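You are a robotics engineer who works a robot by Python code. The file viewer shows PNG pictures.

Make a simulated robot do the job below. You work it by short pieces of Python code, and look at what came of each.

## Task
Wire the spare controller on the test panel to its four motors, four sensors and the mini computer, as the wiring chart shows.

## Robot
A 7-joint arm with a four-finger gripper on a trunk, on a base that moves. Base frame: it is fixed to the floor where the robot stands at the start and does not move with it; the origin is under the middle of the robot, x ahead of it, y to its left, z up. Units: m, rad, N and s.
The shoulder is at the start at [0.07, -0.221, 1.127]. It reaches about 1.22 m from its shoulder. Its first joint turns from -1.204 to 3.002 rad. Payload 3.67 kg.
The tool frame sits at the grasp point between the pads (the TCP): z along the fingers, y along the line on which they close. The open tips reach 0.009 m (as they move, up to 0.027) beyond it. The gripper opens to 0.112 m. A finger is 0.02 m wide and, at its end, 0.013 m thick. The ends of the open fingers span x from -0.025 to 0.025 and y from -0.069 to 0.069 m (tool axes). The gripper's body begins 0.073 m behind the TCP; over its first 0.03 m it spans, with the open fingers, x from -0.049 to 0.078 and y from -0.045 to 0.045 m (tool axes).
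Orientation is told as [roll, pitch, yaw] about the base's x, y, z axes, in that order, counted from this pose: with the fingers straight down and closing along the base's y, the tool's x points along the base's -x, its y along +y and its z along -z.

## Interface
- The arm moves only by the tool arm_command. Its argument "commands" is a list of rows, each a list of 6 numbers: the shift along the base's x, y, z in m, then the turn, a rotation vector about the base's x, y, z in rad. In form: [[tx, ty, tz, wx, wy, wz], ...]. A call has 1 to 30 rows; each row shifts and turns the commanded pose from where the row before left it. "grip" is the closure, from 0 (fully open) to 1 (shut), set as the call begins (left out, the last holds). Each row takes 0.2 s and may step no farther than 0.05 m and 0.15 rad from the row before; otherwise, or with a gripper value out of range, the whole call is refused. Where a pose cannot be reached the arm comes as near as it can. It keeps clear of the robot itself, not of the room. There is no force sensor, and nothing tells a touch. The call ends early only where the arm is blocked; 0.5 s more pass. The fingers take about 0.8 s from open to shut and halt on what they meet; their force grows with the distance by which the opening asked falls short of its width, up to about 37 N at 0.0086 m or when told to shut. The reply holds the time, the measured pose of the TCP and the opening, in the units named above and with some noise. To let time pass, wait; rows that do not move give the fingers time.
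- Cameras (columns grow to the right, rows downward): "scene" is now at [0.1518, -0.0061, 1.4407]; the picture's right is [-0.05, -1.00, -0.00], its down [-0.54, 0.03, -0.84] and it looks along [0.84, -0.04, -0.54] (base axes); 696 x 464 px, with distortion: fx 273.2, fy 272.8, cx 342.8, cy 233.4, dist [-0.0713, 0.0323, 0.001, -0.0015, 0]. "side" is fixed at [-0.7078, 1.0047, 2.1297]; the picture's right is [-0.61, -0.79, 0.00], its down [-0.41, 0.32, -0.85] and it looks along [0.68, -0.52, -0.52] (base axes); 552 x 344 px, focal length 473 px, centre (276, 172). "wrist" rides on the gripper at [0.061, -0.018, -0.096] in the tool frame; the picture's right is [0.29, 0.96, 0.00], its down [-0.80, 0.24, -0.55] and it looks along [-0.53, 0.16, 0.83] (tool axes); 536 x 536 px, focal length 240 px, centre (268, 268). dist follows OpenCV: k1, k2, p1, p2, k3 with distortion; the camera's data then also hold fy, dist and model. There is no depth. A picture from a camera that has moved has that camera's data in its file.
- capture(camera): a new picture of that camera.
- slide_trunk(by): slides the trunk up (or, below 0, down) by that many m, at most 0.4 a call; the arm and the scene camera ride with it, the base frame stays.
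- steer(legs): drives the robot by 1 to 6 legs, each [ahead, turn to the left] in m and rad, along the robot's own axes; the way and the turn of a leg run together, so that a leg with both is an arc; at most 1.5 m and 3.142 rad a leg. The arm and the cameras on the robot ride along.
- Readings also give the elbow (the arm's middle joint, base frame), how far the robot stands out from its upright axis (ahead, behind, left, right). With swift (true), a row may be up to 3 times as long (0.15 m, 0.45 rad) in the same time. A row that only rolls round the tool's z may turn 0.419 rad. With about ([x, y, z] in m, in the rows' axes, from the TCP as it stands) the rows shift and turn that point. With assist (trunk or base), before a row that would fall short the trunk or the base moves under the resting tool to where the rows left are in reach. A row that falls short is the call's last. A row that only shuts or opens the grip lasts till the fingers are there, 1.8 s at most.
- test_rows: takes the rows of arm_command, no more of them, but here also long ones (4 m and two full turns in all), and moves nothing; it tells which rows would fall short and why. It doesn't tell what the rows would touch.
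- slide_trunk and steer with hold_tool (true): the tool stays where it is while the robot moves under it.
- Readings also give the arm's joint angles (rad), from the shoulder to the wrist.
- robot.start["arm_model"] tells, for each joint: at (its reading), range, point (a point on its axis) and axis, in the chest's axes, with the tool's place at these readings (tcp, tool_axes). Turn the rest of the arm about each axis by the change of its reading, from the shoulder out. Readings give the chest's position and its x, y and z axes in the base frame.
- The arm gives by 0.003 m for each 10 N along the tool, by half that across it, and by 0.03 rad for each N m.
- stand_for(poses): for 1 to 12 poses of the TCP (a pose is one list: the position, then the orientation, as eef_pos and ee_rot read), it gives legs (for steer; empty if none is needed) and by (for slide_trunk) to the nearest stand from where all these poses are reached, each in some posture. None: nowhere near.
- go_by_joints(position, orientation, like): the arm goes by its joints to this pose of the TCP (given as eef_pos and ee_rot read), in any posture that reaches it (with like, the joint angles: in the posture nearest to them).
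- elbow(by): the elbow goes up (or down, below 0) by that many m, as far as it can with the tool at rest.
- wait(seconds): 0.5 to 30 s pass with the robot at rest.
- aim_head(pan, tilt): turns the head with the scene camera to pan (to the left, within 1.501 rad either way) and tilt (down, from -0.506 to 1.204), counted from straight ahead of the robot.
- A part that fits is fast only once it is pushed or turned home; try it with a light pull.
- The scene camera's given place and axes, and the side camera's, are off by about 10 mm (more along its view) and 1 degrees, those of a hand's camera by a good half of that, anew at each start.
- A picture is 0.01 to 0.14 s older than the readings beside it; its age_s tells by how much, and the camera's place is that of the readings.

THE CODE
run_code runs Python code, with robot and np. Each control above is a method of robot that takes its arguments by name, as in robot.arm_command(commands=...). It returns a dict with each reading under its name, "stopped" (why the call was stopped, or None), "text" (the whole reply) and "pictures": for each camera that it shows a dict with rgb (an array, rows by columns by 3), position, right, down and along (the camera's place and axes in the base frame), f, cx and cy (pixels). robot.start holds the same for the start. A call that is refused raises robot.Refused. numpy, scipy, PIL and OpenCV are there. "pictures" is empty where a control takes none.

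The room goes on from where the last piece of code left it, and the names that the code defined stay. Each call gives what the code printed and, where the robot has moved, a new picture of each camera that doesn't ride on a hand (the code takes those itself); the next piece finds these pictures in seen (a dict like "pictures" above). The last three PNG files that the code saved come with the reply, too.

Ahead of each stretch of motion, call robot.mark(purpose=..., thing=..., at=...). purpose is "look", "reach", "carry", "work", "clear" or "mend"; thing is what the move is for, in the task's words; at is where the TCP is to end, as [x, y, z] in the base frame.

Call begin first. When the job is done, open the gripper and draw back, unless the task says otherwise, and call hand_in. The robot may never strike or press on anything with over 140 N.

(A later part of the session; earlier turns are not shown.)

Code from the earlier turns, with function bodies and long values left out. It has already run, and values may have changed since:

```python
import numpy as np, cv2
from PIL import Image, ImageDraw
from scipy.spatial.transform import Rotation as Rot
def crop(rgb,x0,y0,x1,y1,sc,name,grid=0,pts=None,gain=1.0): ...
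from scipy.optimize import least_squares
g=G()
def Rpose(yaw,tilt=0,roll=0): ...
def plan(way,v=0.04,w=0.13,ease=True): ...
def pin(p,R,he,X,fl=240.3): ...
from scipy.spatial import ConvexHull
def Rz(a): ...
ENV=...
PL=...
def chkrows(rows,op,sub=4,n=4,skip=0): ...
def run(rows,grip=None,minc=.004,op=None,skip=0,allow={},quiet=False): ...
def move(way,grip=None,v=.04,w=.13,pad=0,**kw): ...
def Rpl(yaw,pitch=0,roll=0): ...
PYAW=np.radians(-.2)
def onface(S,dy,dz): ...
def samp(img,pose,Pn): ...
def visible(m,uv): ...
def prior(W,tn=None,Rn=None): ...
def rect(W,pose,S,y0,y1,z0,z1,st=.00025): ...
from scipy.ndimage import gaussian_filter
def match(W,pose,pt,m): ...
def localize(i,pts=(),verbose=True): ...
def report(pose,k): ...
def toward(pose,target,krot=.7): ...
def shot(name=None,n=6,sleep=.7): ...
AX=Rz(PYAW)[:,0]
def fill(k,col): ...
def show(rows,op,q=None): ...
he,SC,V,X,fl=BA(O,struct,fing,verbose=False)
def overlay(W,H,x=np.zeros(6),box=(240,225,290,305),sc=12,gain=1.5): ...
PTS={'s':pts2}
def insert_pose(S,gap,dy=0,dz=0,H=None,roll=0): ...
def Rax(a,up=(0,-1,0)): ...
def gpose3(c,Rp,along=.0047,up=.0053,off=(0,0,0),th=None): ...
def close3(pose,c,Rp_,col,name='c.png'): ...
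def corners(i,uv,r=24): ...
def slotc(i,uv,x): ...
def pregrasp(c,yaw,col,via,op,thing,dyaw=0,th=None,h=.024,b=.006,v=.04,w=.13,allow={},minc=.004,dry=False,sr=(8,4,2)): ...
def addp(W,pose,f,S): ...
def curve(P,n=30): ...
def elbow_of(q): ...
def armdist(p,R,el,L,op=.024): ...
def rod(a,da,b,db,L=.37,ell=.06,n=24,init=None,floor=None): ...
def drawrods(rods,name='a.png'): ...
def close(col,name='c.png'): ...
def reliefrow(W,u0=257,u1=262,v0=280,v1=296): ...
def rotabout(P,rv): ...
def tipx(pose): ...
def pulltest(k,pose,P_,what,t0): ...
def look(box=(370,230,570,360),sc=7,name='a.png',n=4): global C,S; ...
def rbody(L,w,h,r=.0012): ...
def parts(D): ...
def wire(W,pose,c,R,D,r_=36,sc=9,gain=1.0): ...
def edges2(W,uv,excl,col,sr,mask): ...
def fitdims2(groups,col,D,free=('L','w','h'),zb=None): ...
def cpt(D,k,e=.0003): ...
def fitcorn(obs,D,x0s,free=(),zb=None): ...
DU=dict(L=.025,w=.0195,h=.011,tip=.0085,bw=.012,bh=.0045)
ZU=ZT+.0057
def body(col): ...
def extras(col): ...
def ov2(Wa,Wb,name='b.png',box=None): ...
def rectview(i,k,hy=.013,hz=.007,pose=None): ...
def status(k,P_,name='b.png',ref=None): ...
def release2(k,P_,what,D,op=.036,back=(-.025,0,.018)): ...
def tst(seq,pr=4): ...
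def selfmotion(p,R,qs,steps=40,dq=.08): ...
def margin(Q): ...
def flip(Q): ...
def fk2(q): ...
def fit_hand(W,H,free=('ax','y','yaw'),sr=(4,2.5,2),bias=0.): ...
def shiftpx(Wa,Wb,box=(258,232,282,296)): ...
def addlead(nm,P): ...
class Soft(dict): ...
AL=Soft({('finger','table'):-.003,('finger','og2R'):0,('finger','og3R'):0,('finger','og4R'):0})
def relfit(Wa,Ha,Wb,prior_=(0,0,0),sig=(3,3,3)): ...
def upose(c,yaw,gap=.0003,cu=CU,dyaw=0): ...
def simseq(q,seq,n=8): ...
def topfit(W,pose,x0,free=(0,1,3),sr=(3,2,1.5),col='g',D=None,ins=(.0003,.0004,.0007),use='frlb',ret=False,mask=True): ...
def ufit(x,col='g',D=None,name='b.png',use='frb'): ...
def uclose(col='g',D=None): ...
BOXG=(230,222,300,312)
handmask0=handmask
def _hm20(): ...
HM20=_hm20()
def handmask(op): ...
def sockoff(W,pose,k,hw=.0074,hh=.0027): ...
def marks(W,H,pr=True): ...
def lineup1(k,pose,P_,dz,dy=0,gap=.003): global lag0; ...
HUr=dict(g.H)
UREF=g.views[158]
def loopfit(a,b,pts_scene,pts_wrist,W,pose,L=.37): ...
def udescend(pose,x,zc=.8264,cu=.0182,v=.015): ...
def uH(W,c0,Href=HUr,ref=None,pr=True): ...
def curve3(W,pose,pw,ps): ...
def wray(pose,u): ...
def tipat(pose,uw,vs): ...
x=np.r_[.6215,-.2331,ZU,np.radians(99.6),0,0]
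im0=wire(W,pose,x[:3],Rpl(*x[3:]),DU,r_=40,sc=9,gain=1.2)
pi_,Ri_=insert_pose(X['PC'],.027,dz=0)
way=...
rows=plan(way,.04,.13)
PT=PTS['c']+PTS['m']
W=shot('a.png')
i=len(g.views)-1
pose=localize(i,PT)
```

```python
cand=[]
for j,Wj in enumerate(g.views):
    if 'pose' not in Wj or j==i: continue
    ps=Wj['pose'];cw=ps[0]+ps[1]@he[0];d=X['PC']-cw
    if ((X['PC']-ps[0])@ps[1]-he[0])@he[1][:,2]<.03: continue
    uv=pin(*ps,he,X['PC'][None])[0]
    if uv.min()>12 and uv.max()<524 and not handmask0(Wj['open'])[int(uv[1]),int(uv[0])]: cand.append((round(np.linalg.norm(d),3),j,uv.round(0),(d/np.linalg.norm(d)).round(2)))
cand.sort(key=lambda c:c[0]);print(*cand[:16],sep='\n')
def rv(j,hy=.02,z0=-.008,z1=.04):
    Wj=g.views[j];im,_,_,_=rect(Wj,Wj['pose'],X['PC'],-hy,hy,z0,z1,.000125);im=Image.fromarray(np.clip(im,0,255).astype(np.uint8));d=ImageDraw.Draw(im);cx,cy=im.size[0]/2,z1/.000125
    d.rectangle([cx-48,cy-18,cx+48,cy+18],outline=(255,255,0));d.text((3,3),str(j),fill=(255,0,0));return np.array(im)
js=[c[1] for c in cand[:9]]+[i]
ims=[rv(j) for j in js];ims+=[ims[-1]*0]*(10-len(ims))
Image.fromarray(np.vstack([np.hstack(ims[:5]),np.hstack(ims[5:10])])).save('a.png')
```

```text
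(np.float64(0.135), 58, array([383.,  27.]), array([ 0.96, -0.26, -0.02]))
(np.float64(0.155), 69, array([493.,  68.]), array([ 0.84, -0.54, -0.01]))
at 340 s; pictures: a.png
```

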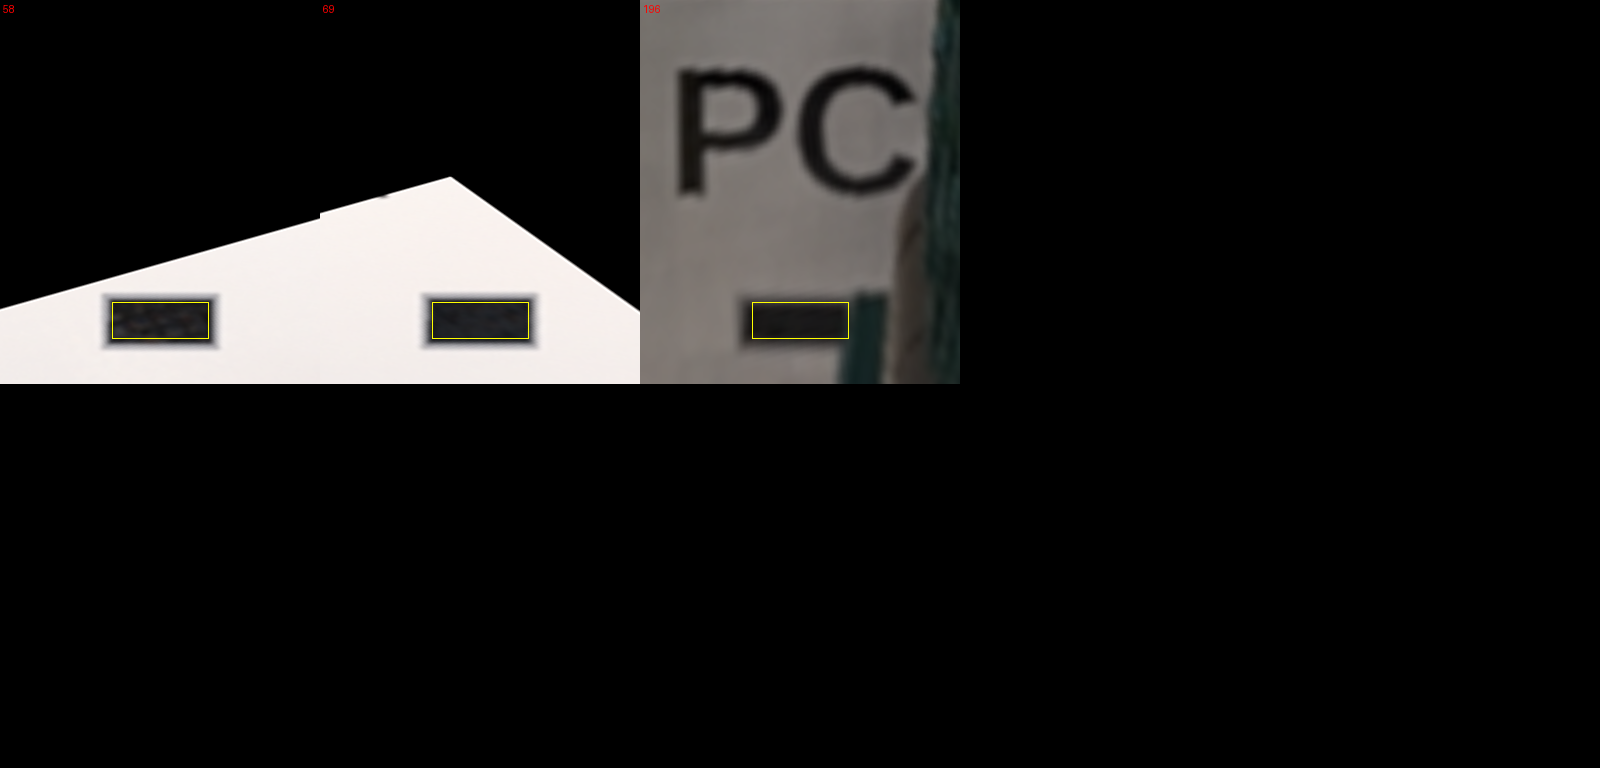

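```python
def match2(W,pose,pt,m,thr=.7):
    c,dy,dz,a=pt;gi=W['rgb'].astype(float).mean(2)
    if ((c-pose[0])@pose[1]-he[0])@he[1][:,2]<.03: return None
    if not visible(m,samp(gi,pose,onface(c,dy,dz))[1]): return None
    hp=lambda a:(lambda b:(b-b.mean())/b.std())((a-gaussian_filter(a,8))[3:-3,3:-3])
    an=hp(gaussian_filter(a,2.2))
    def res(d): return (hp(gaussian_filter(samp(gi,pose,onface(c,dy+d[0]*1e-3,dz+d[1]*1e-3))[0],1.5))-an).ravel()
    b=min((np.mean(res((u,v))**2),u,v) for u in np.arange(-3,3.1,1) for v in np.arange(-3,3.1,1))
    z=least_squares(res,np.array(b[1:])+1e-2,jac='3-point');ncc=1-np.mean(z.fun**2)/2
    uv=pin(*pose,he,onface(c,z.x[0]*1e-3,z.x[1]*1e-3))[0]
    print(c.round(3),z.x.round(2),round(ncc,2),(uv-pin(*pose,he,c[None])[0]).round(2))
    return uv if ncc>thr else None
M_=[(p[0],match2(W,pose,p,HM20)) for p in PT];M_=[m for m in M_ if m[1] is not None]
us=pin(*pose,he,onface(X['PC'],np.array(.00063),np.array(-.0001)))[0]
pr=prior(W);Pn=np.array([m[0] for m in M_]+[X['PC']]);U=np.array([m[1] for m in M_]+[us]);sg=np.array([.3]*len(M_)+[.1])[:,None]
un=lambda x:(pr[0]+x[:3],Rot.from_rotvec(x[3:]).as_matrix()@pr[1])
z=least_squares(lambda x:np.r_[x[:3]/.0007,x[3:]/.0015,((pin(*un(x),he,Pn)-U)/sg).ravel()],np.zeros(6),x_scale=1e-3,loss='soft_l1',f_scale=2)
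pose2=un(z.x);print((z.x[:3]*1e3).round(2),np.degrees(z.x[3:]).round(2),(pin(*pose2,he,Pn)-U).round(2).tolist(),np.sqrt(np.diag(np.linalg.inv(z.jac.T@z.jac)))[:3]*1e3);report(pose2,'PC');report(pr,'PC')
```

```text
[ 0.821 -0.188  1.007] [ 0.92 -0.49] 0.79 [ 0.36 -0.13]
[ 0.821 -0.17   1.007] [ 1.15 -1.28] 0.82 [ 0.01 -0.57]
[ 0.821 -0.239  1.007] [ 0.73 -0.23] 0.82 [0.43 0.  ]
[ 0.821 -0.221  1.007] [ 1.19 -0.6 ] 0.73 [ 0.56 -0.13]
[ 0.821 -0.138  1.007] [-2.23  5.21] 0.43 [2.05 2.85]
[ 0.821 -0.12   1.007] [0.83 2.13] 0.4 [2.06 1.46]
[ 0.808 -0.275  1.122] [-0.02 -0.02] 0.99 [-0.05 -0.04]
[-0.78 -0.04  0.75] [ 0.03 -0.07 -0.01] [[-0.11, 0.0], [0.23, 0.43], [-0.13, -0.1], [-0.28, 0.03], [0.32, -0.16], [-0.01, -0.0]] [0.24717865 0.09113522 0.2346152 ]
tip vs PC mm [-27.94   0.12   1.5 ] deg [-0.02 -0.24  0.2 ]
tip vs PC mm [-27.18   0.16   0.7 ] deg [-0.05 -0.17  0.2 ]
at 340 s; pictures: none, as the robot has not moved
```

```python
pose=pose2;W['pose']=pose
def mkpatch(W,pose,S,y,z,hy,hz):
    gi=W['rgb'].astype(float).mean(2);dy,dz=np.meshgrid(np.arange(-hy,hy,.0004),np.arange(-hz,hz,.0004));c=onface(S,np.array(y),np.array(z));a,uv=samp(gi,pose,onface(c,dy,dz));print(visible(HM20,uv),a.std().round(1));return (c,dy,dz,gaussian_filter(a,1.2))
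PTS['p']=[mkpatch(W,pose,X['PC'],.0085,.024,.008,.0105),mkpatch(W,pose,X['PC'],-.003,.024,.007,.0105)]
PTS['c2']=[mkpatch(W,pose,X[k],0.,.0255,.016,.010) for k in('M3','M4')]
PT=PTS['m']+PTS['p']+PTS['c2']
robot.mark(purpose='carry',thing="plug of the USB lead to the mini computer",at=insert_pose(X['PC'],.003)[0].tolist())
W,pose=lineup1('PC',pose,PT,.0001,dy=0.)
ov2(g.views[i],W,'b.png');crop(W['rgb'],0,0,536,536,2,'a.png',20,gain=1.2)
```

```text
True 38.5
True 36.8
True 24.5
True 30.2
t 341.2 pos [ 0.7792 -0.4496  1.1214] err [-0.1 -0.2 -0.3] rot [-0.07 -0.32  0.34] open 0.0198 
view 197 nu 1 diff [7.3, 1.7, 6.4, 3.8]
loc [] 3 patches; shift [-0.11 -0.95 -0.06] [ 0.05 -0.01 -0.02] rms px 0.05
tip vs PC mm [-2.84 -0.24 -1.6 ] deg [-0.04 -0.13  0.2 ]
at 341 s; pictures: scene, side, b.png, a.png
```

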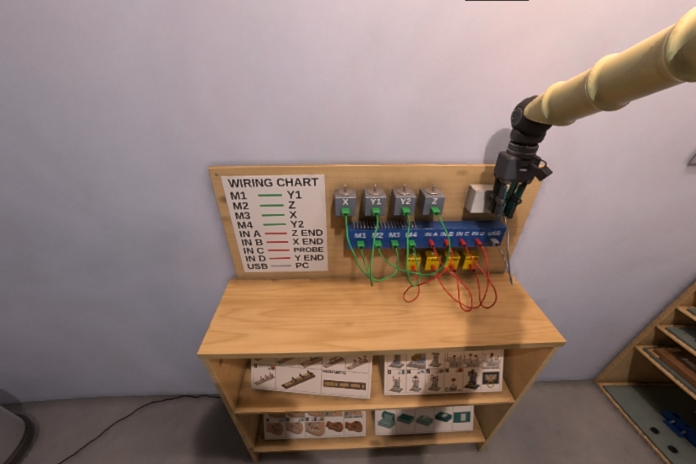

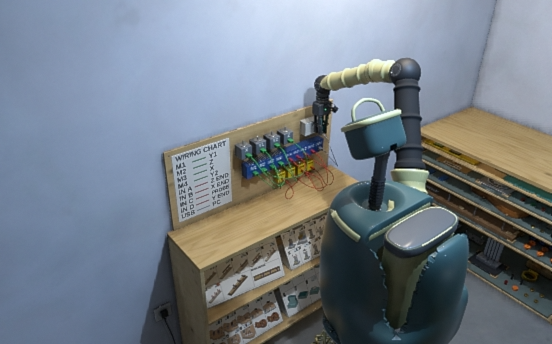

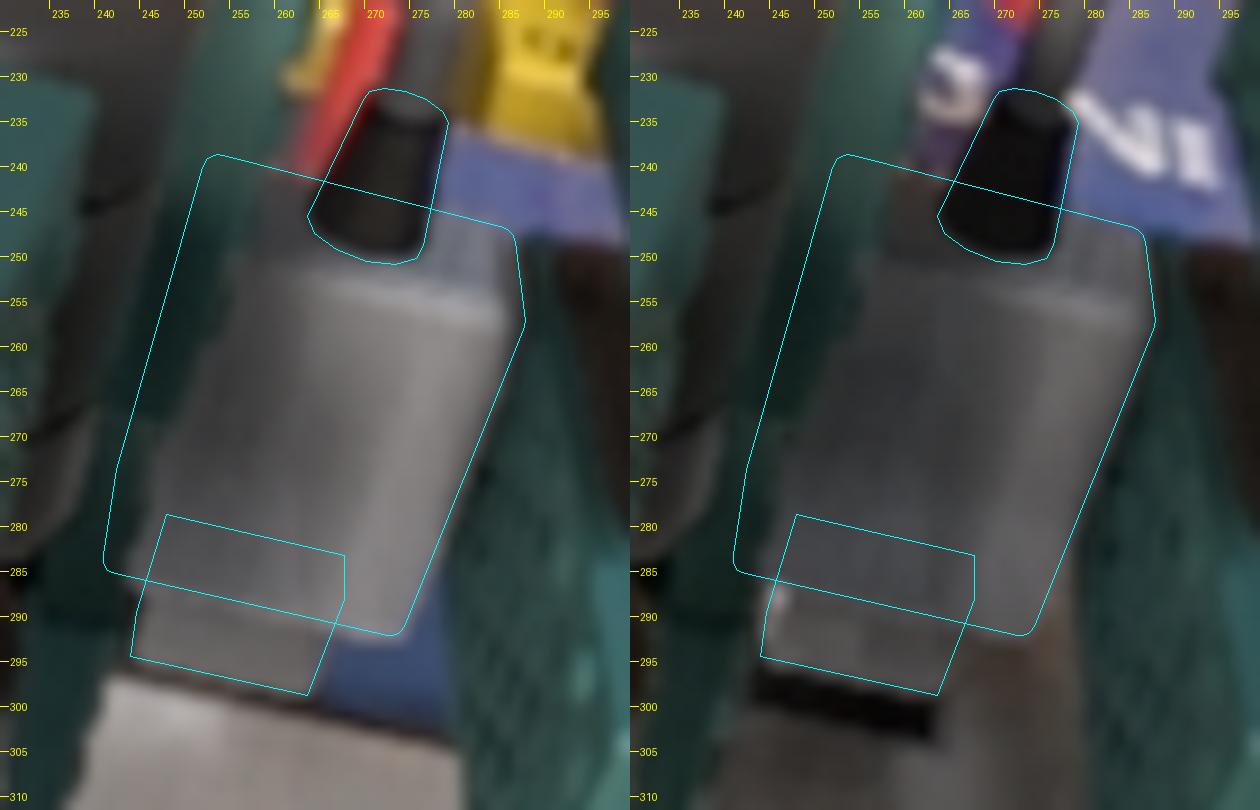

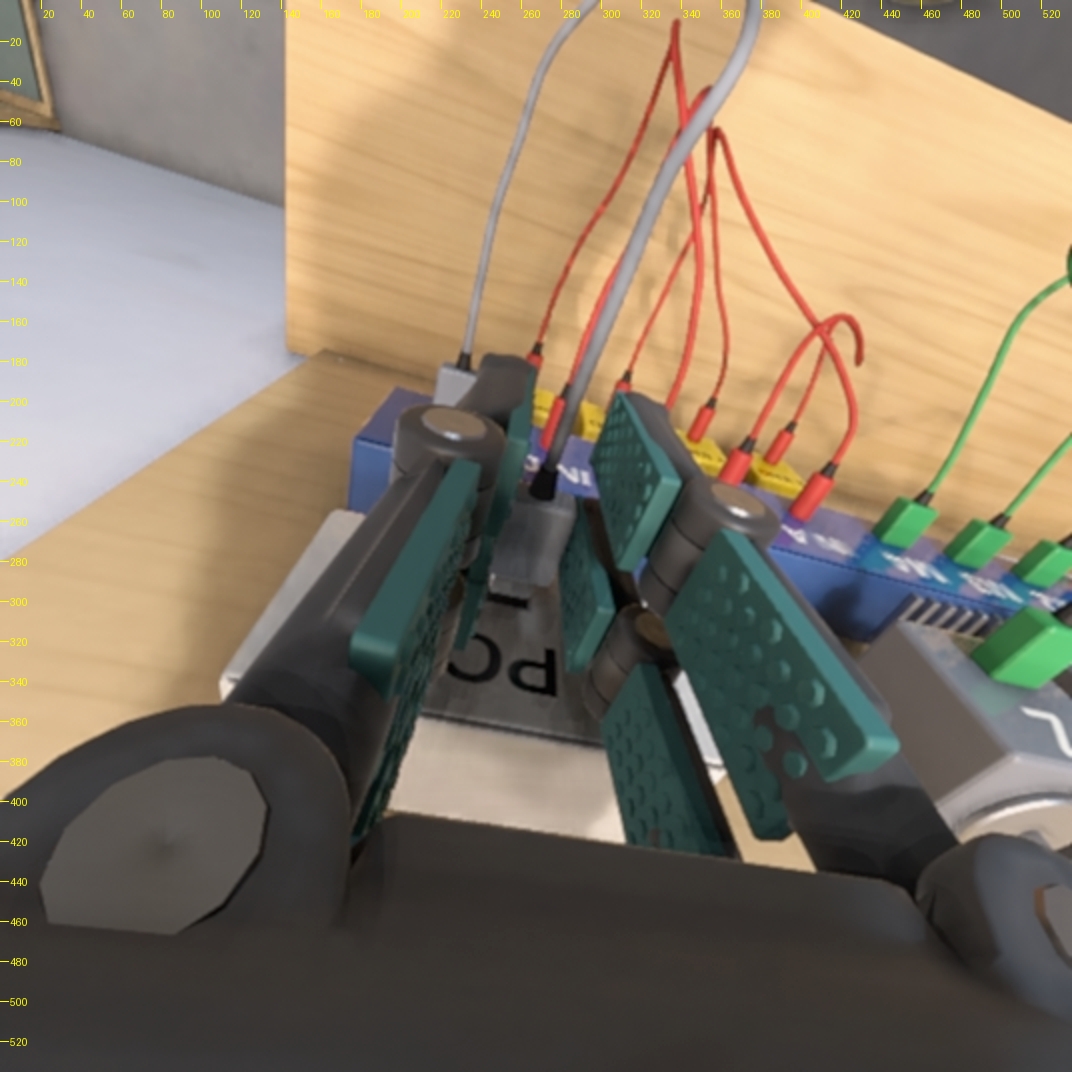

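```python
for p_ in PTS['p']+PTS['c2']+PTS['m'][-1:]:
    uv=match(W,pose,p_,HM20);print(p_[0].round(3),None if uv is None else (uv-pin(*pose,he,p_[0][None])[0]).round(2))
robot.mark(purpose='work',thing="push the plug into the mini computer's socket",at=insert_pose(X['PC'],-.008)[0].tolist())
r=move([toward(pose,insert_pose(X['PC'],-.005,dz=-.0002,dy=-.0001),0)],v=.004,minc=-.001,quiet=True)
pose,t=status('PC',PT)
```

```text
[ 0.82  -0.441  1.126] [0.07 0.07]
[ 0.82  -0.452  1.126] None
[ 0.821 -0.179  1.007] [-0.02 -0.05]
[ 0.821 -0.23   1.007] [-0.03 -0.05]
[ 0.808 -0.275  1.122] None
t 342.2 pos [ 0.7846 -0.4501  1.1236] err [-2.5 -0.8  0.5] rot [ 0.05  0.25 -0.12] open 0.0198 
view 198 nu 1 diff [2.4, 4.4, 6.0, 9.7]
loc [] 2 patches; shift [-0.15 -0.22 -0.14] [-0.    0.    0.01] rms px 0.09
tip vs PC mm [ 2.5  -0.33  0.13] deg [ 0.09  0.4  -0.19]
give [ 2.3  0.  -0.7]
at 342 s; pictures: scene, side, b.png
```

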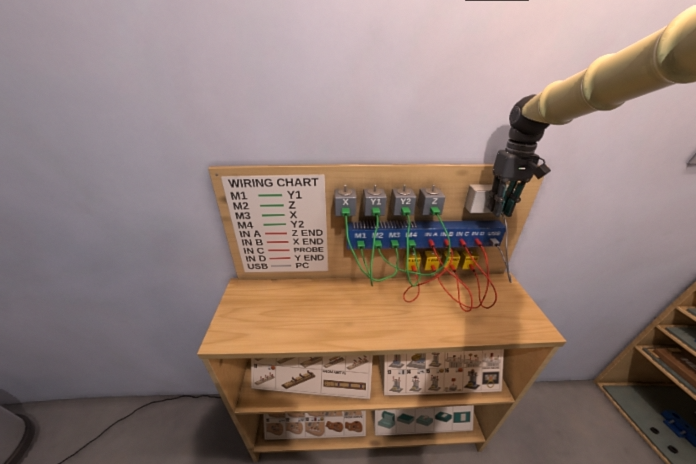

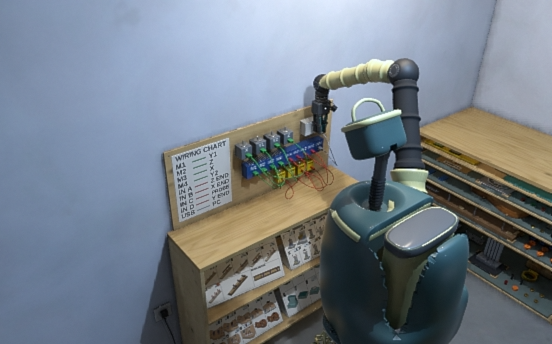

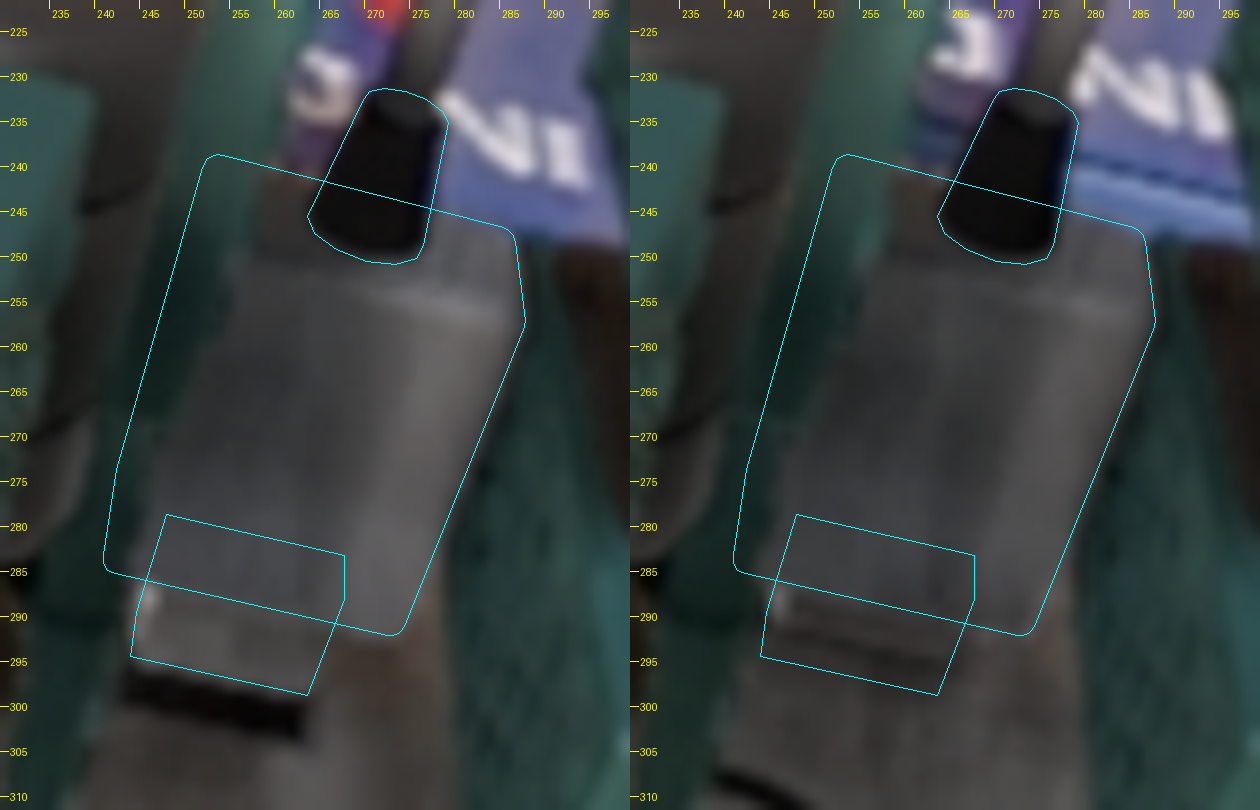

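```python
Wc=g.views[-1]
PTS['p2']=[mkpatch(Wc,pose,X['PC'],.0035,.026,.006,.008),mkpatch(Wc,pose,X['A'],0.,.0255,.012,.009)]
PT=PT+PTS['p2']
r=move([(g.p+AX*.011,g.R)],v=.004,minc=-.011,quiet=True)
pose,t=status('PC',PT)
```

```text
True 21.7
True 24.3
t 343.0 pos [ 0.7895 -0.4504  1.1228] err [-8.6 -1.1 -0.3] rot [ 0.11  0.83 -0.35] open 0.0198 
view 199 nu 1 diff [3.7, 10.4, 5.2, 6.7]
loc [] 4 patches; shift [-0.22  0.56  0.15] [0.01 0.   0.02] rms px 0.07
tip vs PC mm [ 7.64 -0.24  0.11] deg [ 0.08  0.98 -0.4 ]
give [ 7.9 -0.2 -1. ]
at 343 s; pictures: scene, side, b.png
```

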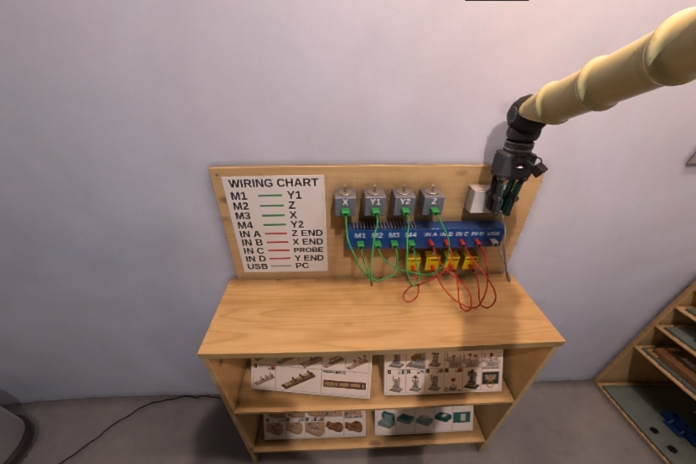

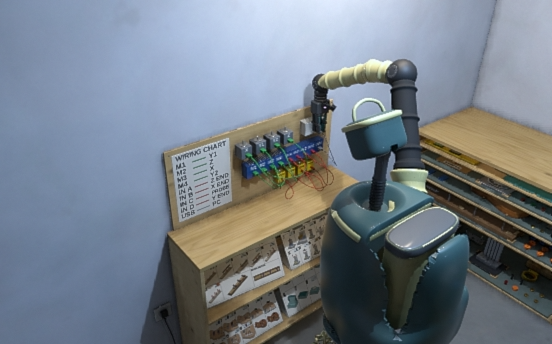

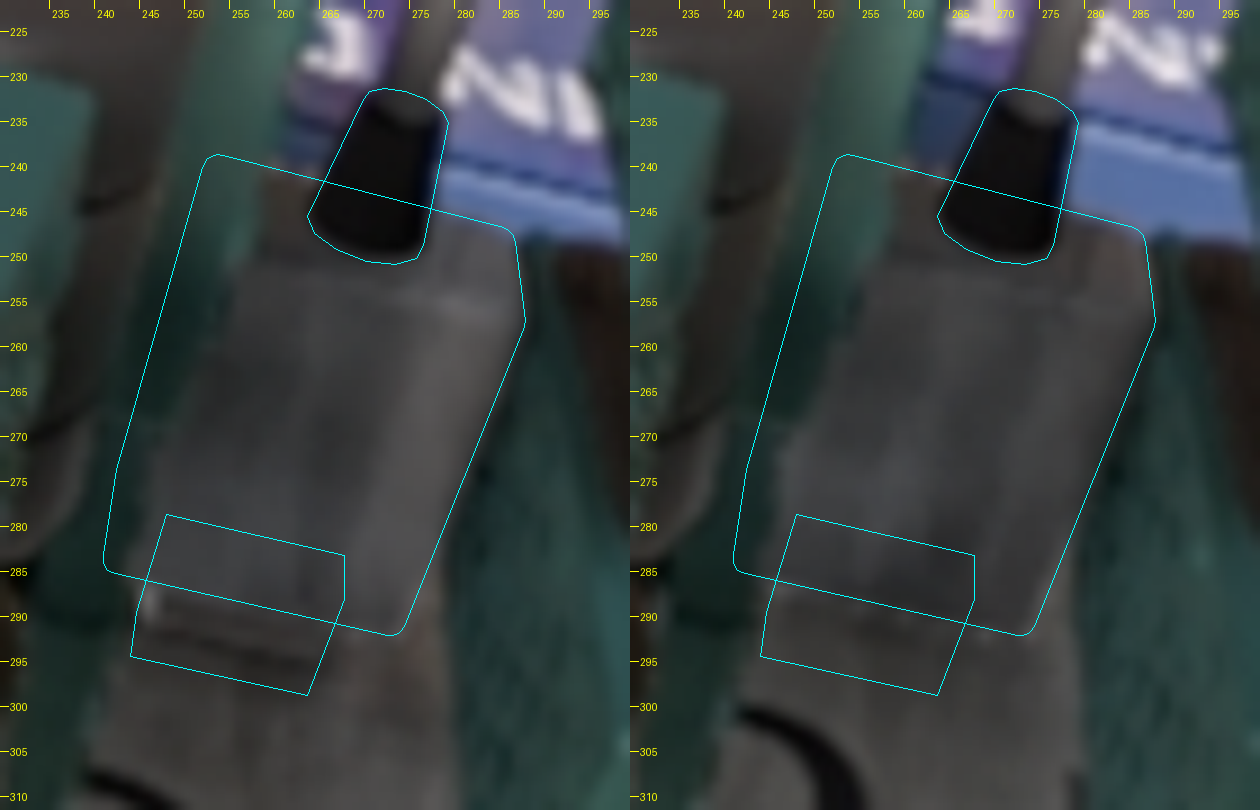

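```python
r=move([(g.p+AX*.0016,g.R)],v=.004,minc=-.013,quiet=True)
pose,t2=status('PC',PT)
if t2[0]-t[0]<.0005:
    pose,ok=pulltest('PC',pose,PT,"the mini computer's socket",t2[0])
```

```text
t 343.5 pos [ 0.7896 -0.4504  1.123 ] err [-10.1  -1.1  -0.1] rot [ 0.11  1.   -0.35] open 0.0198 
view 200 nu 1 diff [13.4, 9.7, 6.4, 4.5]
loc [] 4 patches; shift [-0.27  0.47  0.53] [-0.    0.01  0.05] rms px 0.07
tip vs PC mm [ 7.54 -0.28  0.2 ] deg [ 0.09  1.15 -0.39]
give [ 9.6 -0.2 -1.3]
t 344.5 pos [ 0.7894 -0.4497  1.1222] err [ 1.8 -0.4 -0.9] rot [-0.01 -0.09 -0.06] open 0.0198 
view 201 nu 1 diff [4.6, 4.1, 2.9, 1.3]
loc [] 4 patches; shift [ 0.   -0.33  1.28] [0.03 0.01 0.02] rms px 0.05
tip vs PC mm [ 7.76 -0.11  0.01] deg [ 0.03 -0.04 -0.24]
give [-2.3 -0.3 -0.3]
held
at 345 s; pictures: scene, side, b.png
```

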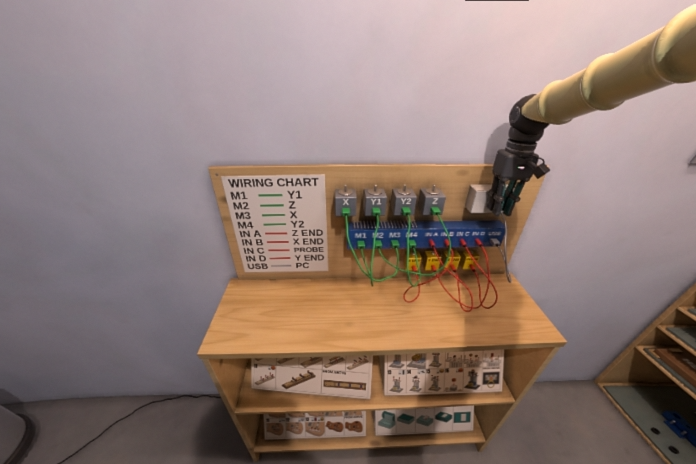

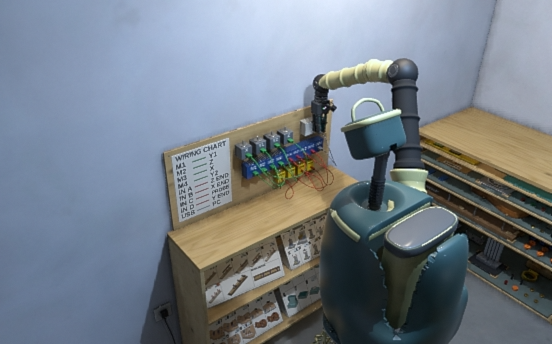

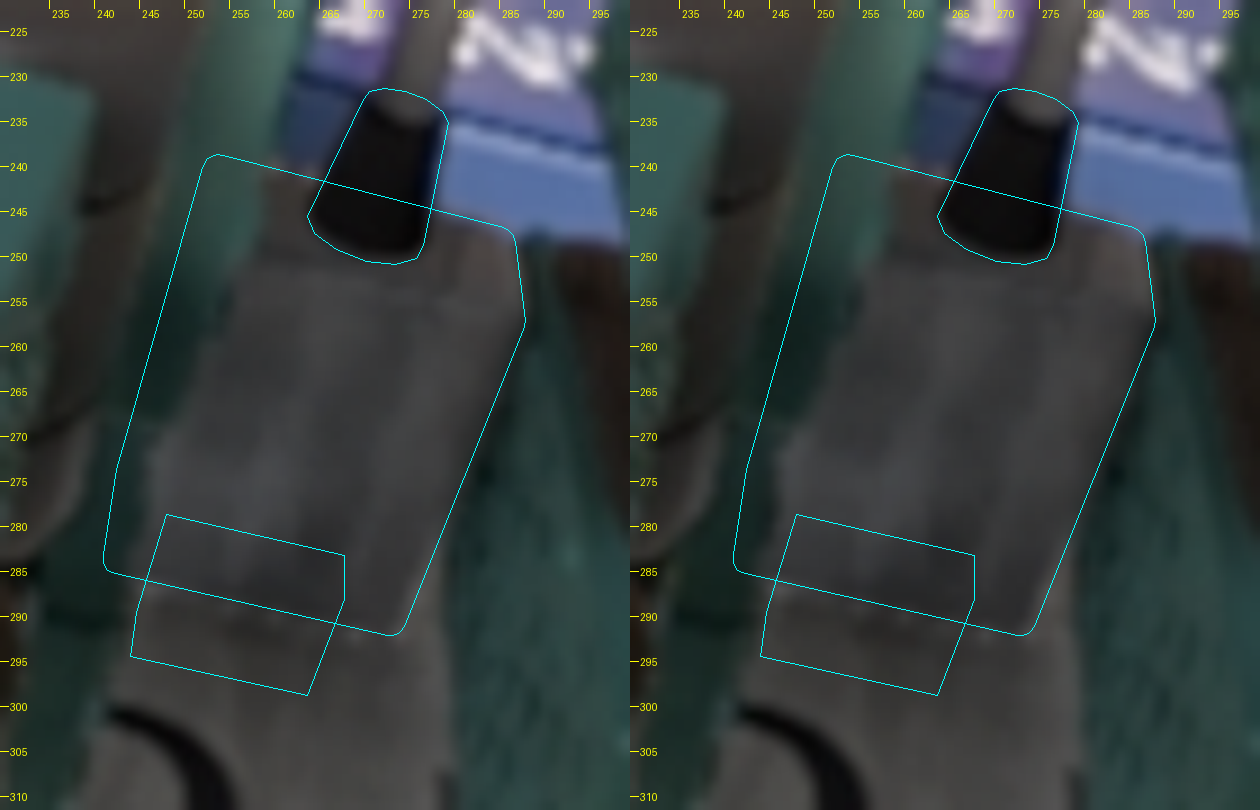

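```python
pe=np.array([.61,-.46,1.215]);Re=Rpose(20,0)
rows=np.r_[np.zeros((1,6)),plan([(g.p+[-.022,0,.026],g.R),(np.array([.70,-.452,1.185]),Rpose(6,0)),(pe,Re)],.028,.13)]
print(robot.test_rows(commands=rows.tolist())['text'],[(k,round(v[0]*1e3),v[1]) for k,v in chkrows(rows,.112)[0][:4]])
robot.mark(purpose='clear',thing="plug in the mini computer's socket",at=pe.tolist())
r=run(rows,grip=0.,minc=.002,allow=AL);fill('PC','u')
W=shot();crop(W['rgb'],0,0,536,536,2,'a.png',20,gain=1.1)
look((225,165,540,350),5,name='b.png',n=8)
```

```text
every row is in reach [(('finger', 'pc'), 6, 1), (('knuckle', 'pc'), 7, 1), (('box', 'panel'), 27, 1), (('palm', 'pc'), 41, 1)]
clear [('finger/pc', 6.5, 1), ('knuckle/pc', 7.2, 1), ('box/panel', 27.1, 1)] rows 10
t 348.2 pos [ 0.6103 -0.4612  1.2149] err [ 0.3 -1.2 -0.1] rot [-0.22 -0.08 -0.  ] open 0.1123 ('q', [2.958, 0.131, -0.37, 1.843, -0.065, -1.077, -0.707], 'el', [0.2001, -0.3054, 1.6298], 'ch', [0.0007, -0.0007, 1.1319])
view 202 nu 1 diff [2.0, 6.4, 5.5, 1.6]
at 348 s; pictures: scene, side, a.png, b.png
```

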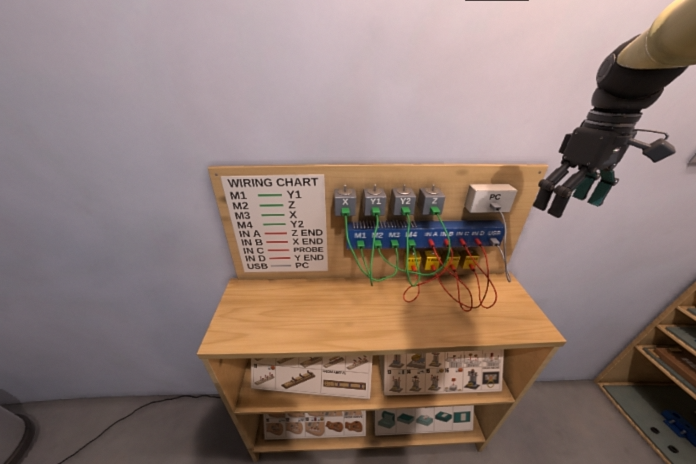

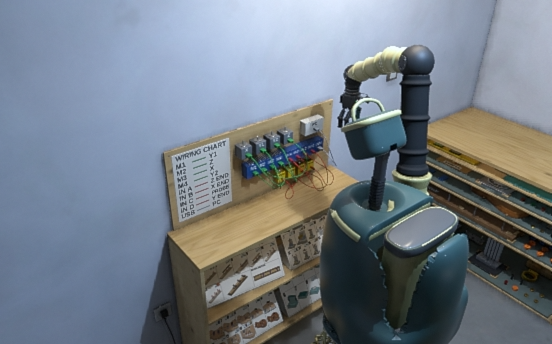

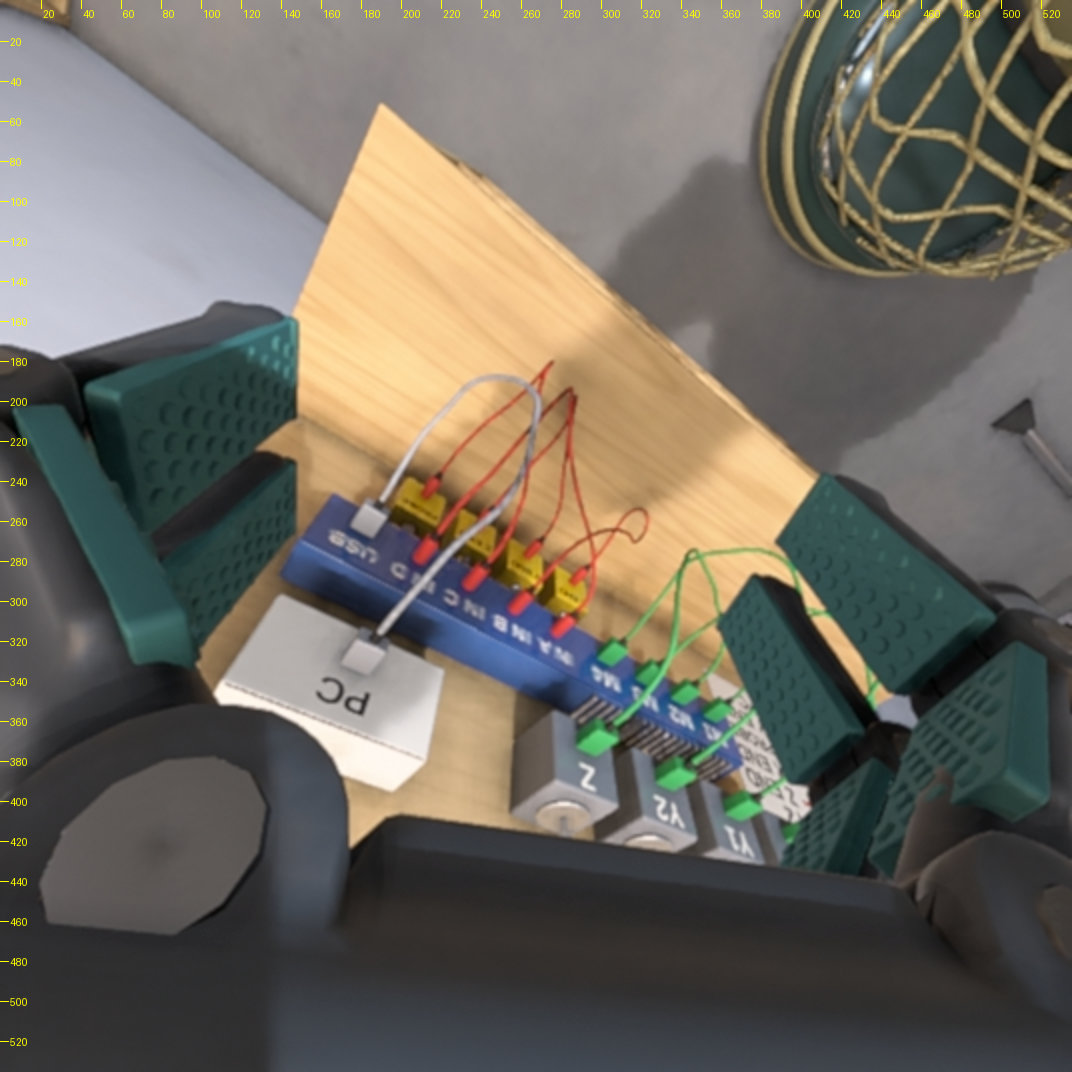

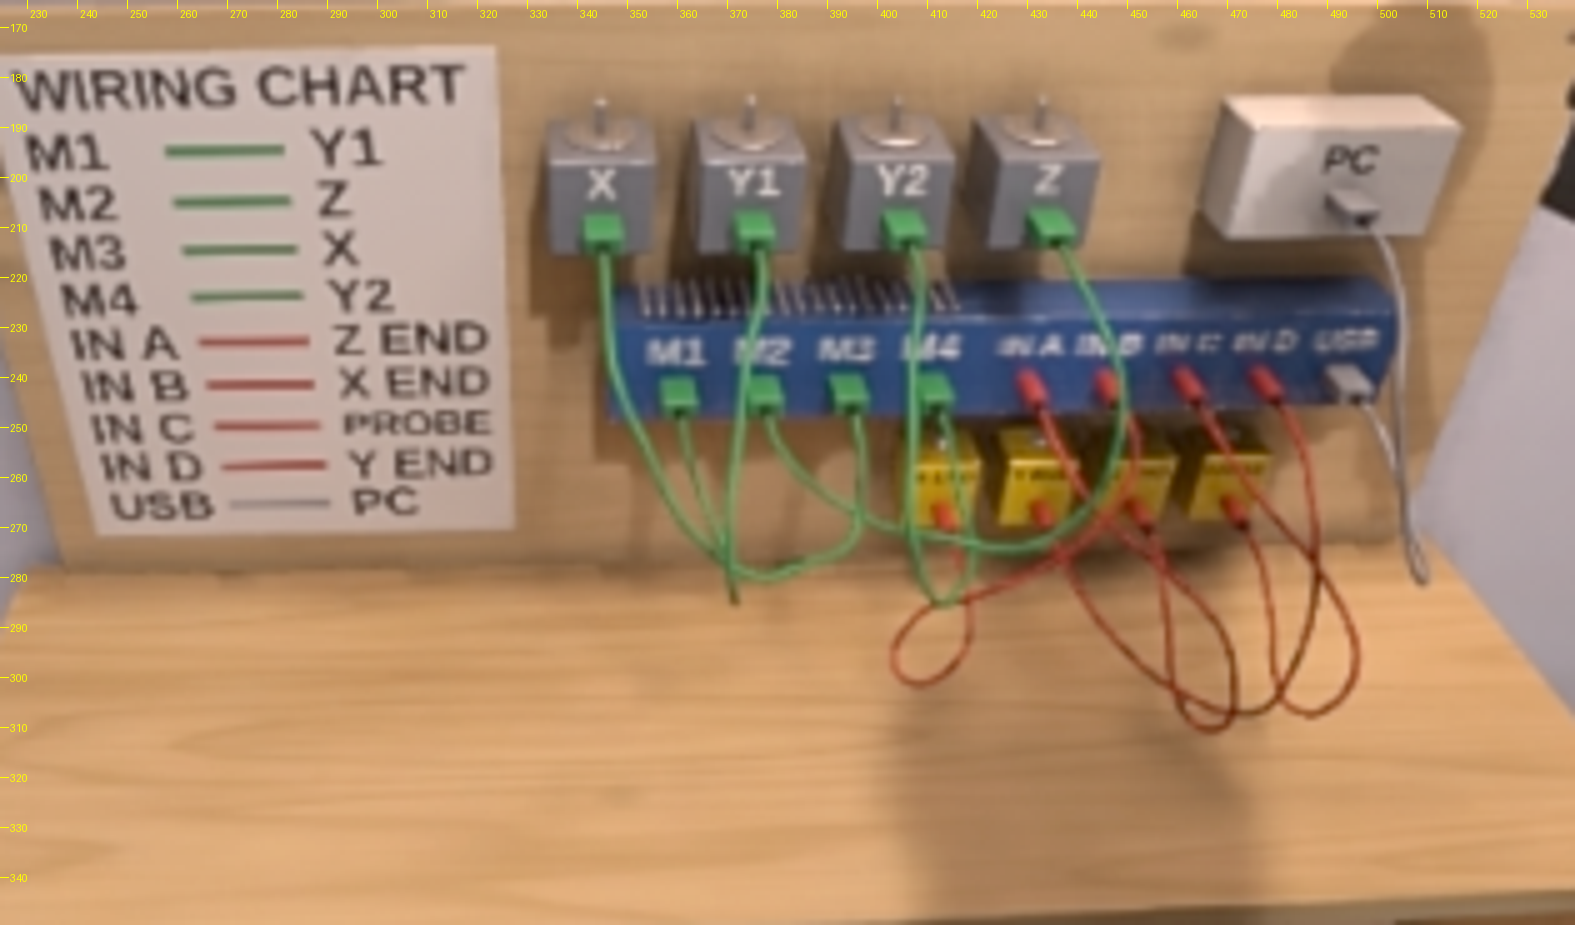

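```python
i=len(g.views)-1;pose=localize(i,PTS['c']+PTS['p']+PTS['m'])
def tile(j,k,col,r_=22,sc=7):
    Wj=g.views[j];ps=Wj['pose'];d=PL[col];c=X[k]-AX*d['L']/2;T=lambda Q:pin(*ps,he,Q@Rz(PYAW).T+c);c_=T(body(col)).mean(0).astype(int);x0,y0=np.clip(c_-r_,0,536-2*r_)
    im=crop(Wj['rgb'],x0,y0,x0+2*r_,y0+2*r_,sc,None,1000,gain=1.2);dr=ImageDraw.Draw(im);q=T(body(col));q=(q[ConvexHull(q).vertices]-[x0,y0]+.5)*sc;dr.line([tuple(a) for a in np.r_[q,q[:1]]],fill=(0,255,255));dr.text((4,290),k,fill=(255,255,0));return np.array(im)
L=[(i,k,'r') for k in('A','B','C','D','XE','YE','ZE','PR')]+[(i,'USB','u'),(i,'PC','u')]+[(i,k,'g') for k in('M1','M2','M3','M4','Y1','Y2','Z')]+[(192,'X','g')]
ims=[tile(*a,r_=18,sc=7) for a in L]
Image.fromarray(np.vstack([np.hstack(ims[a:a+6]) for a in(0,6,12)])).save('a.png')
```

```text
loc [] 2 patches; shift [-0.17  0.13 -0.06] [-0.01  0.    0.01] rms px 0.07
at 348 s; pictures: a.png
```

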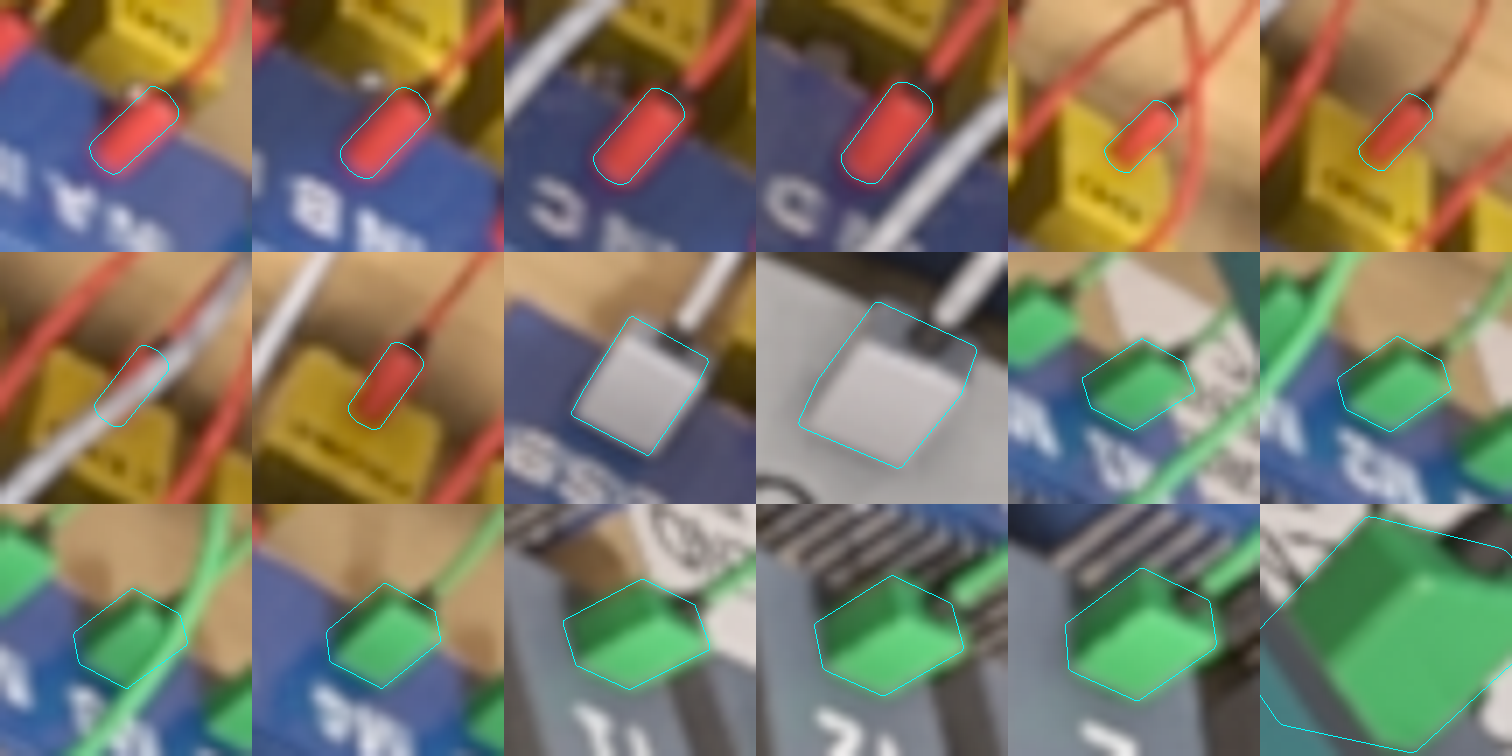

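Request:
hand_in()

```text
Handed in.
```

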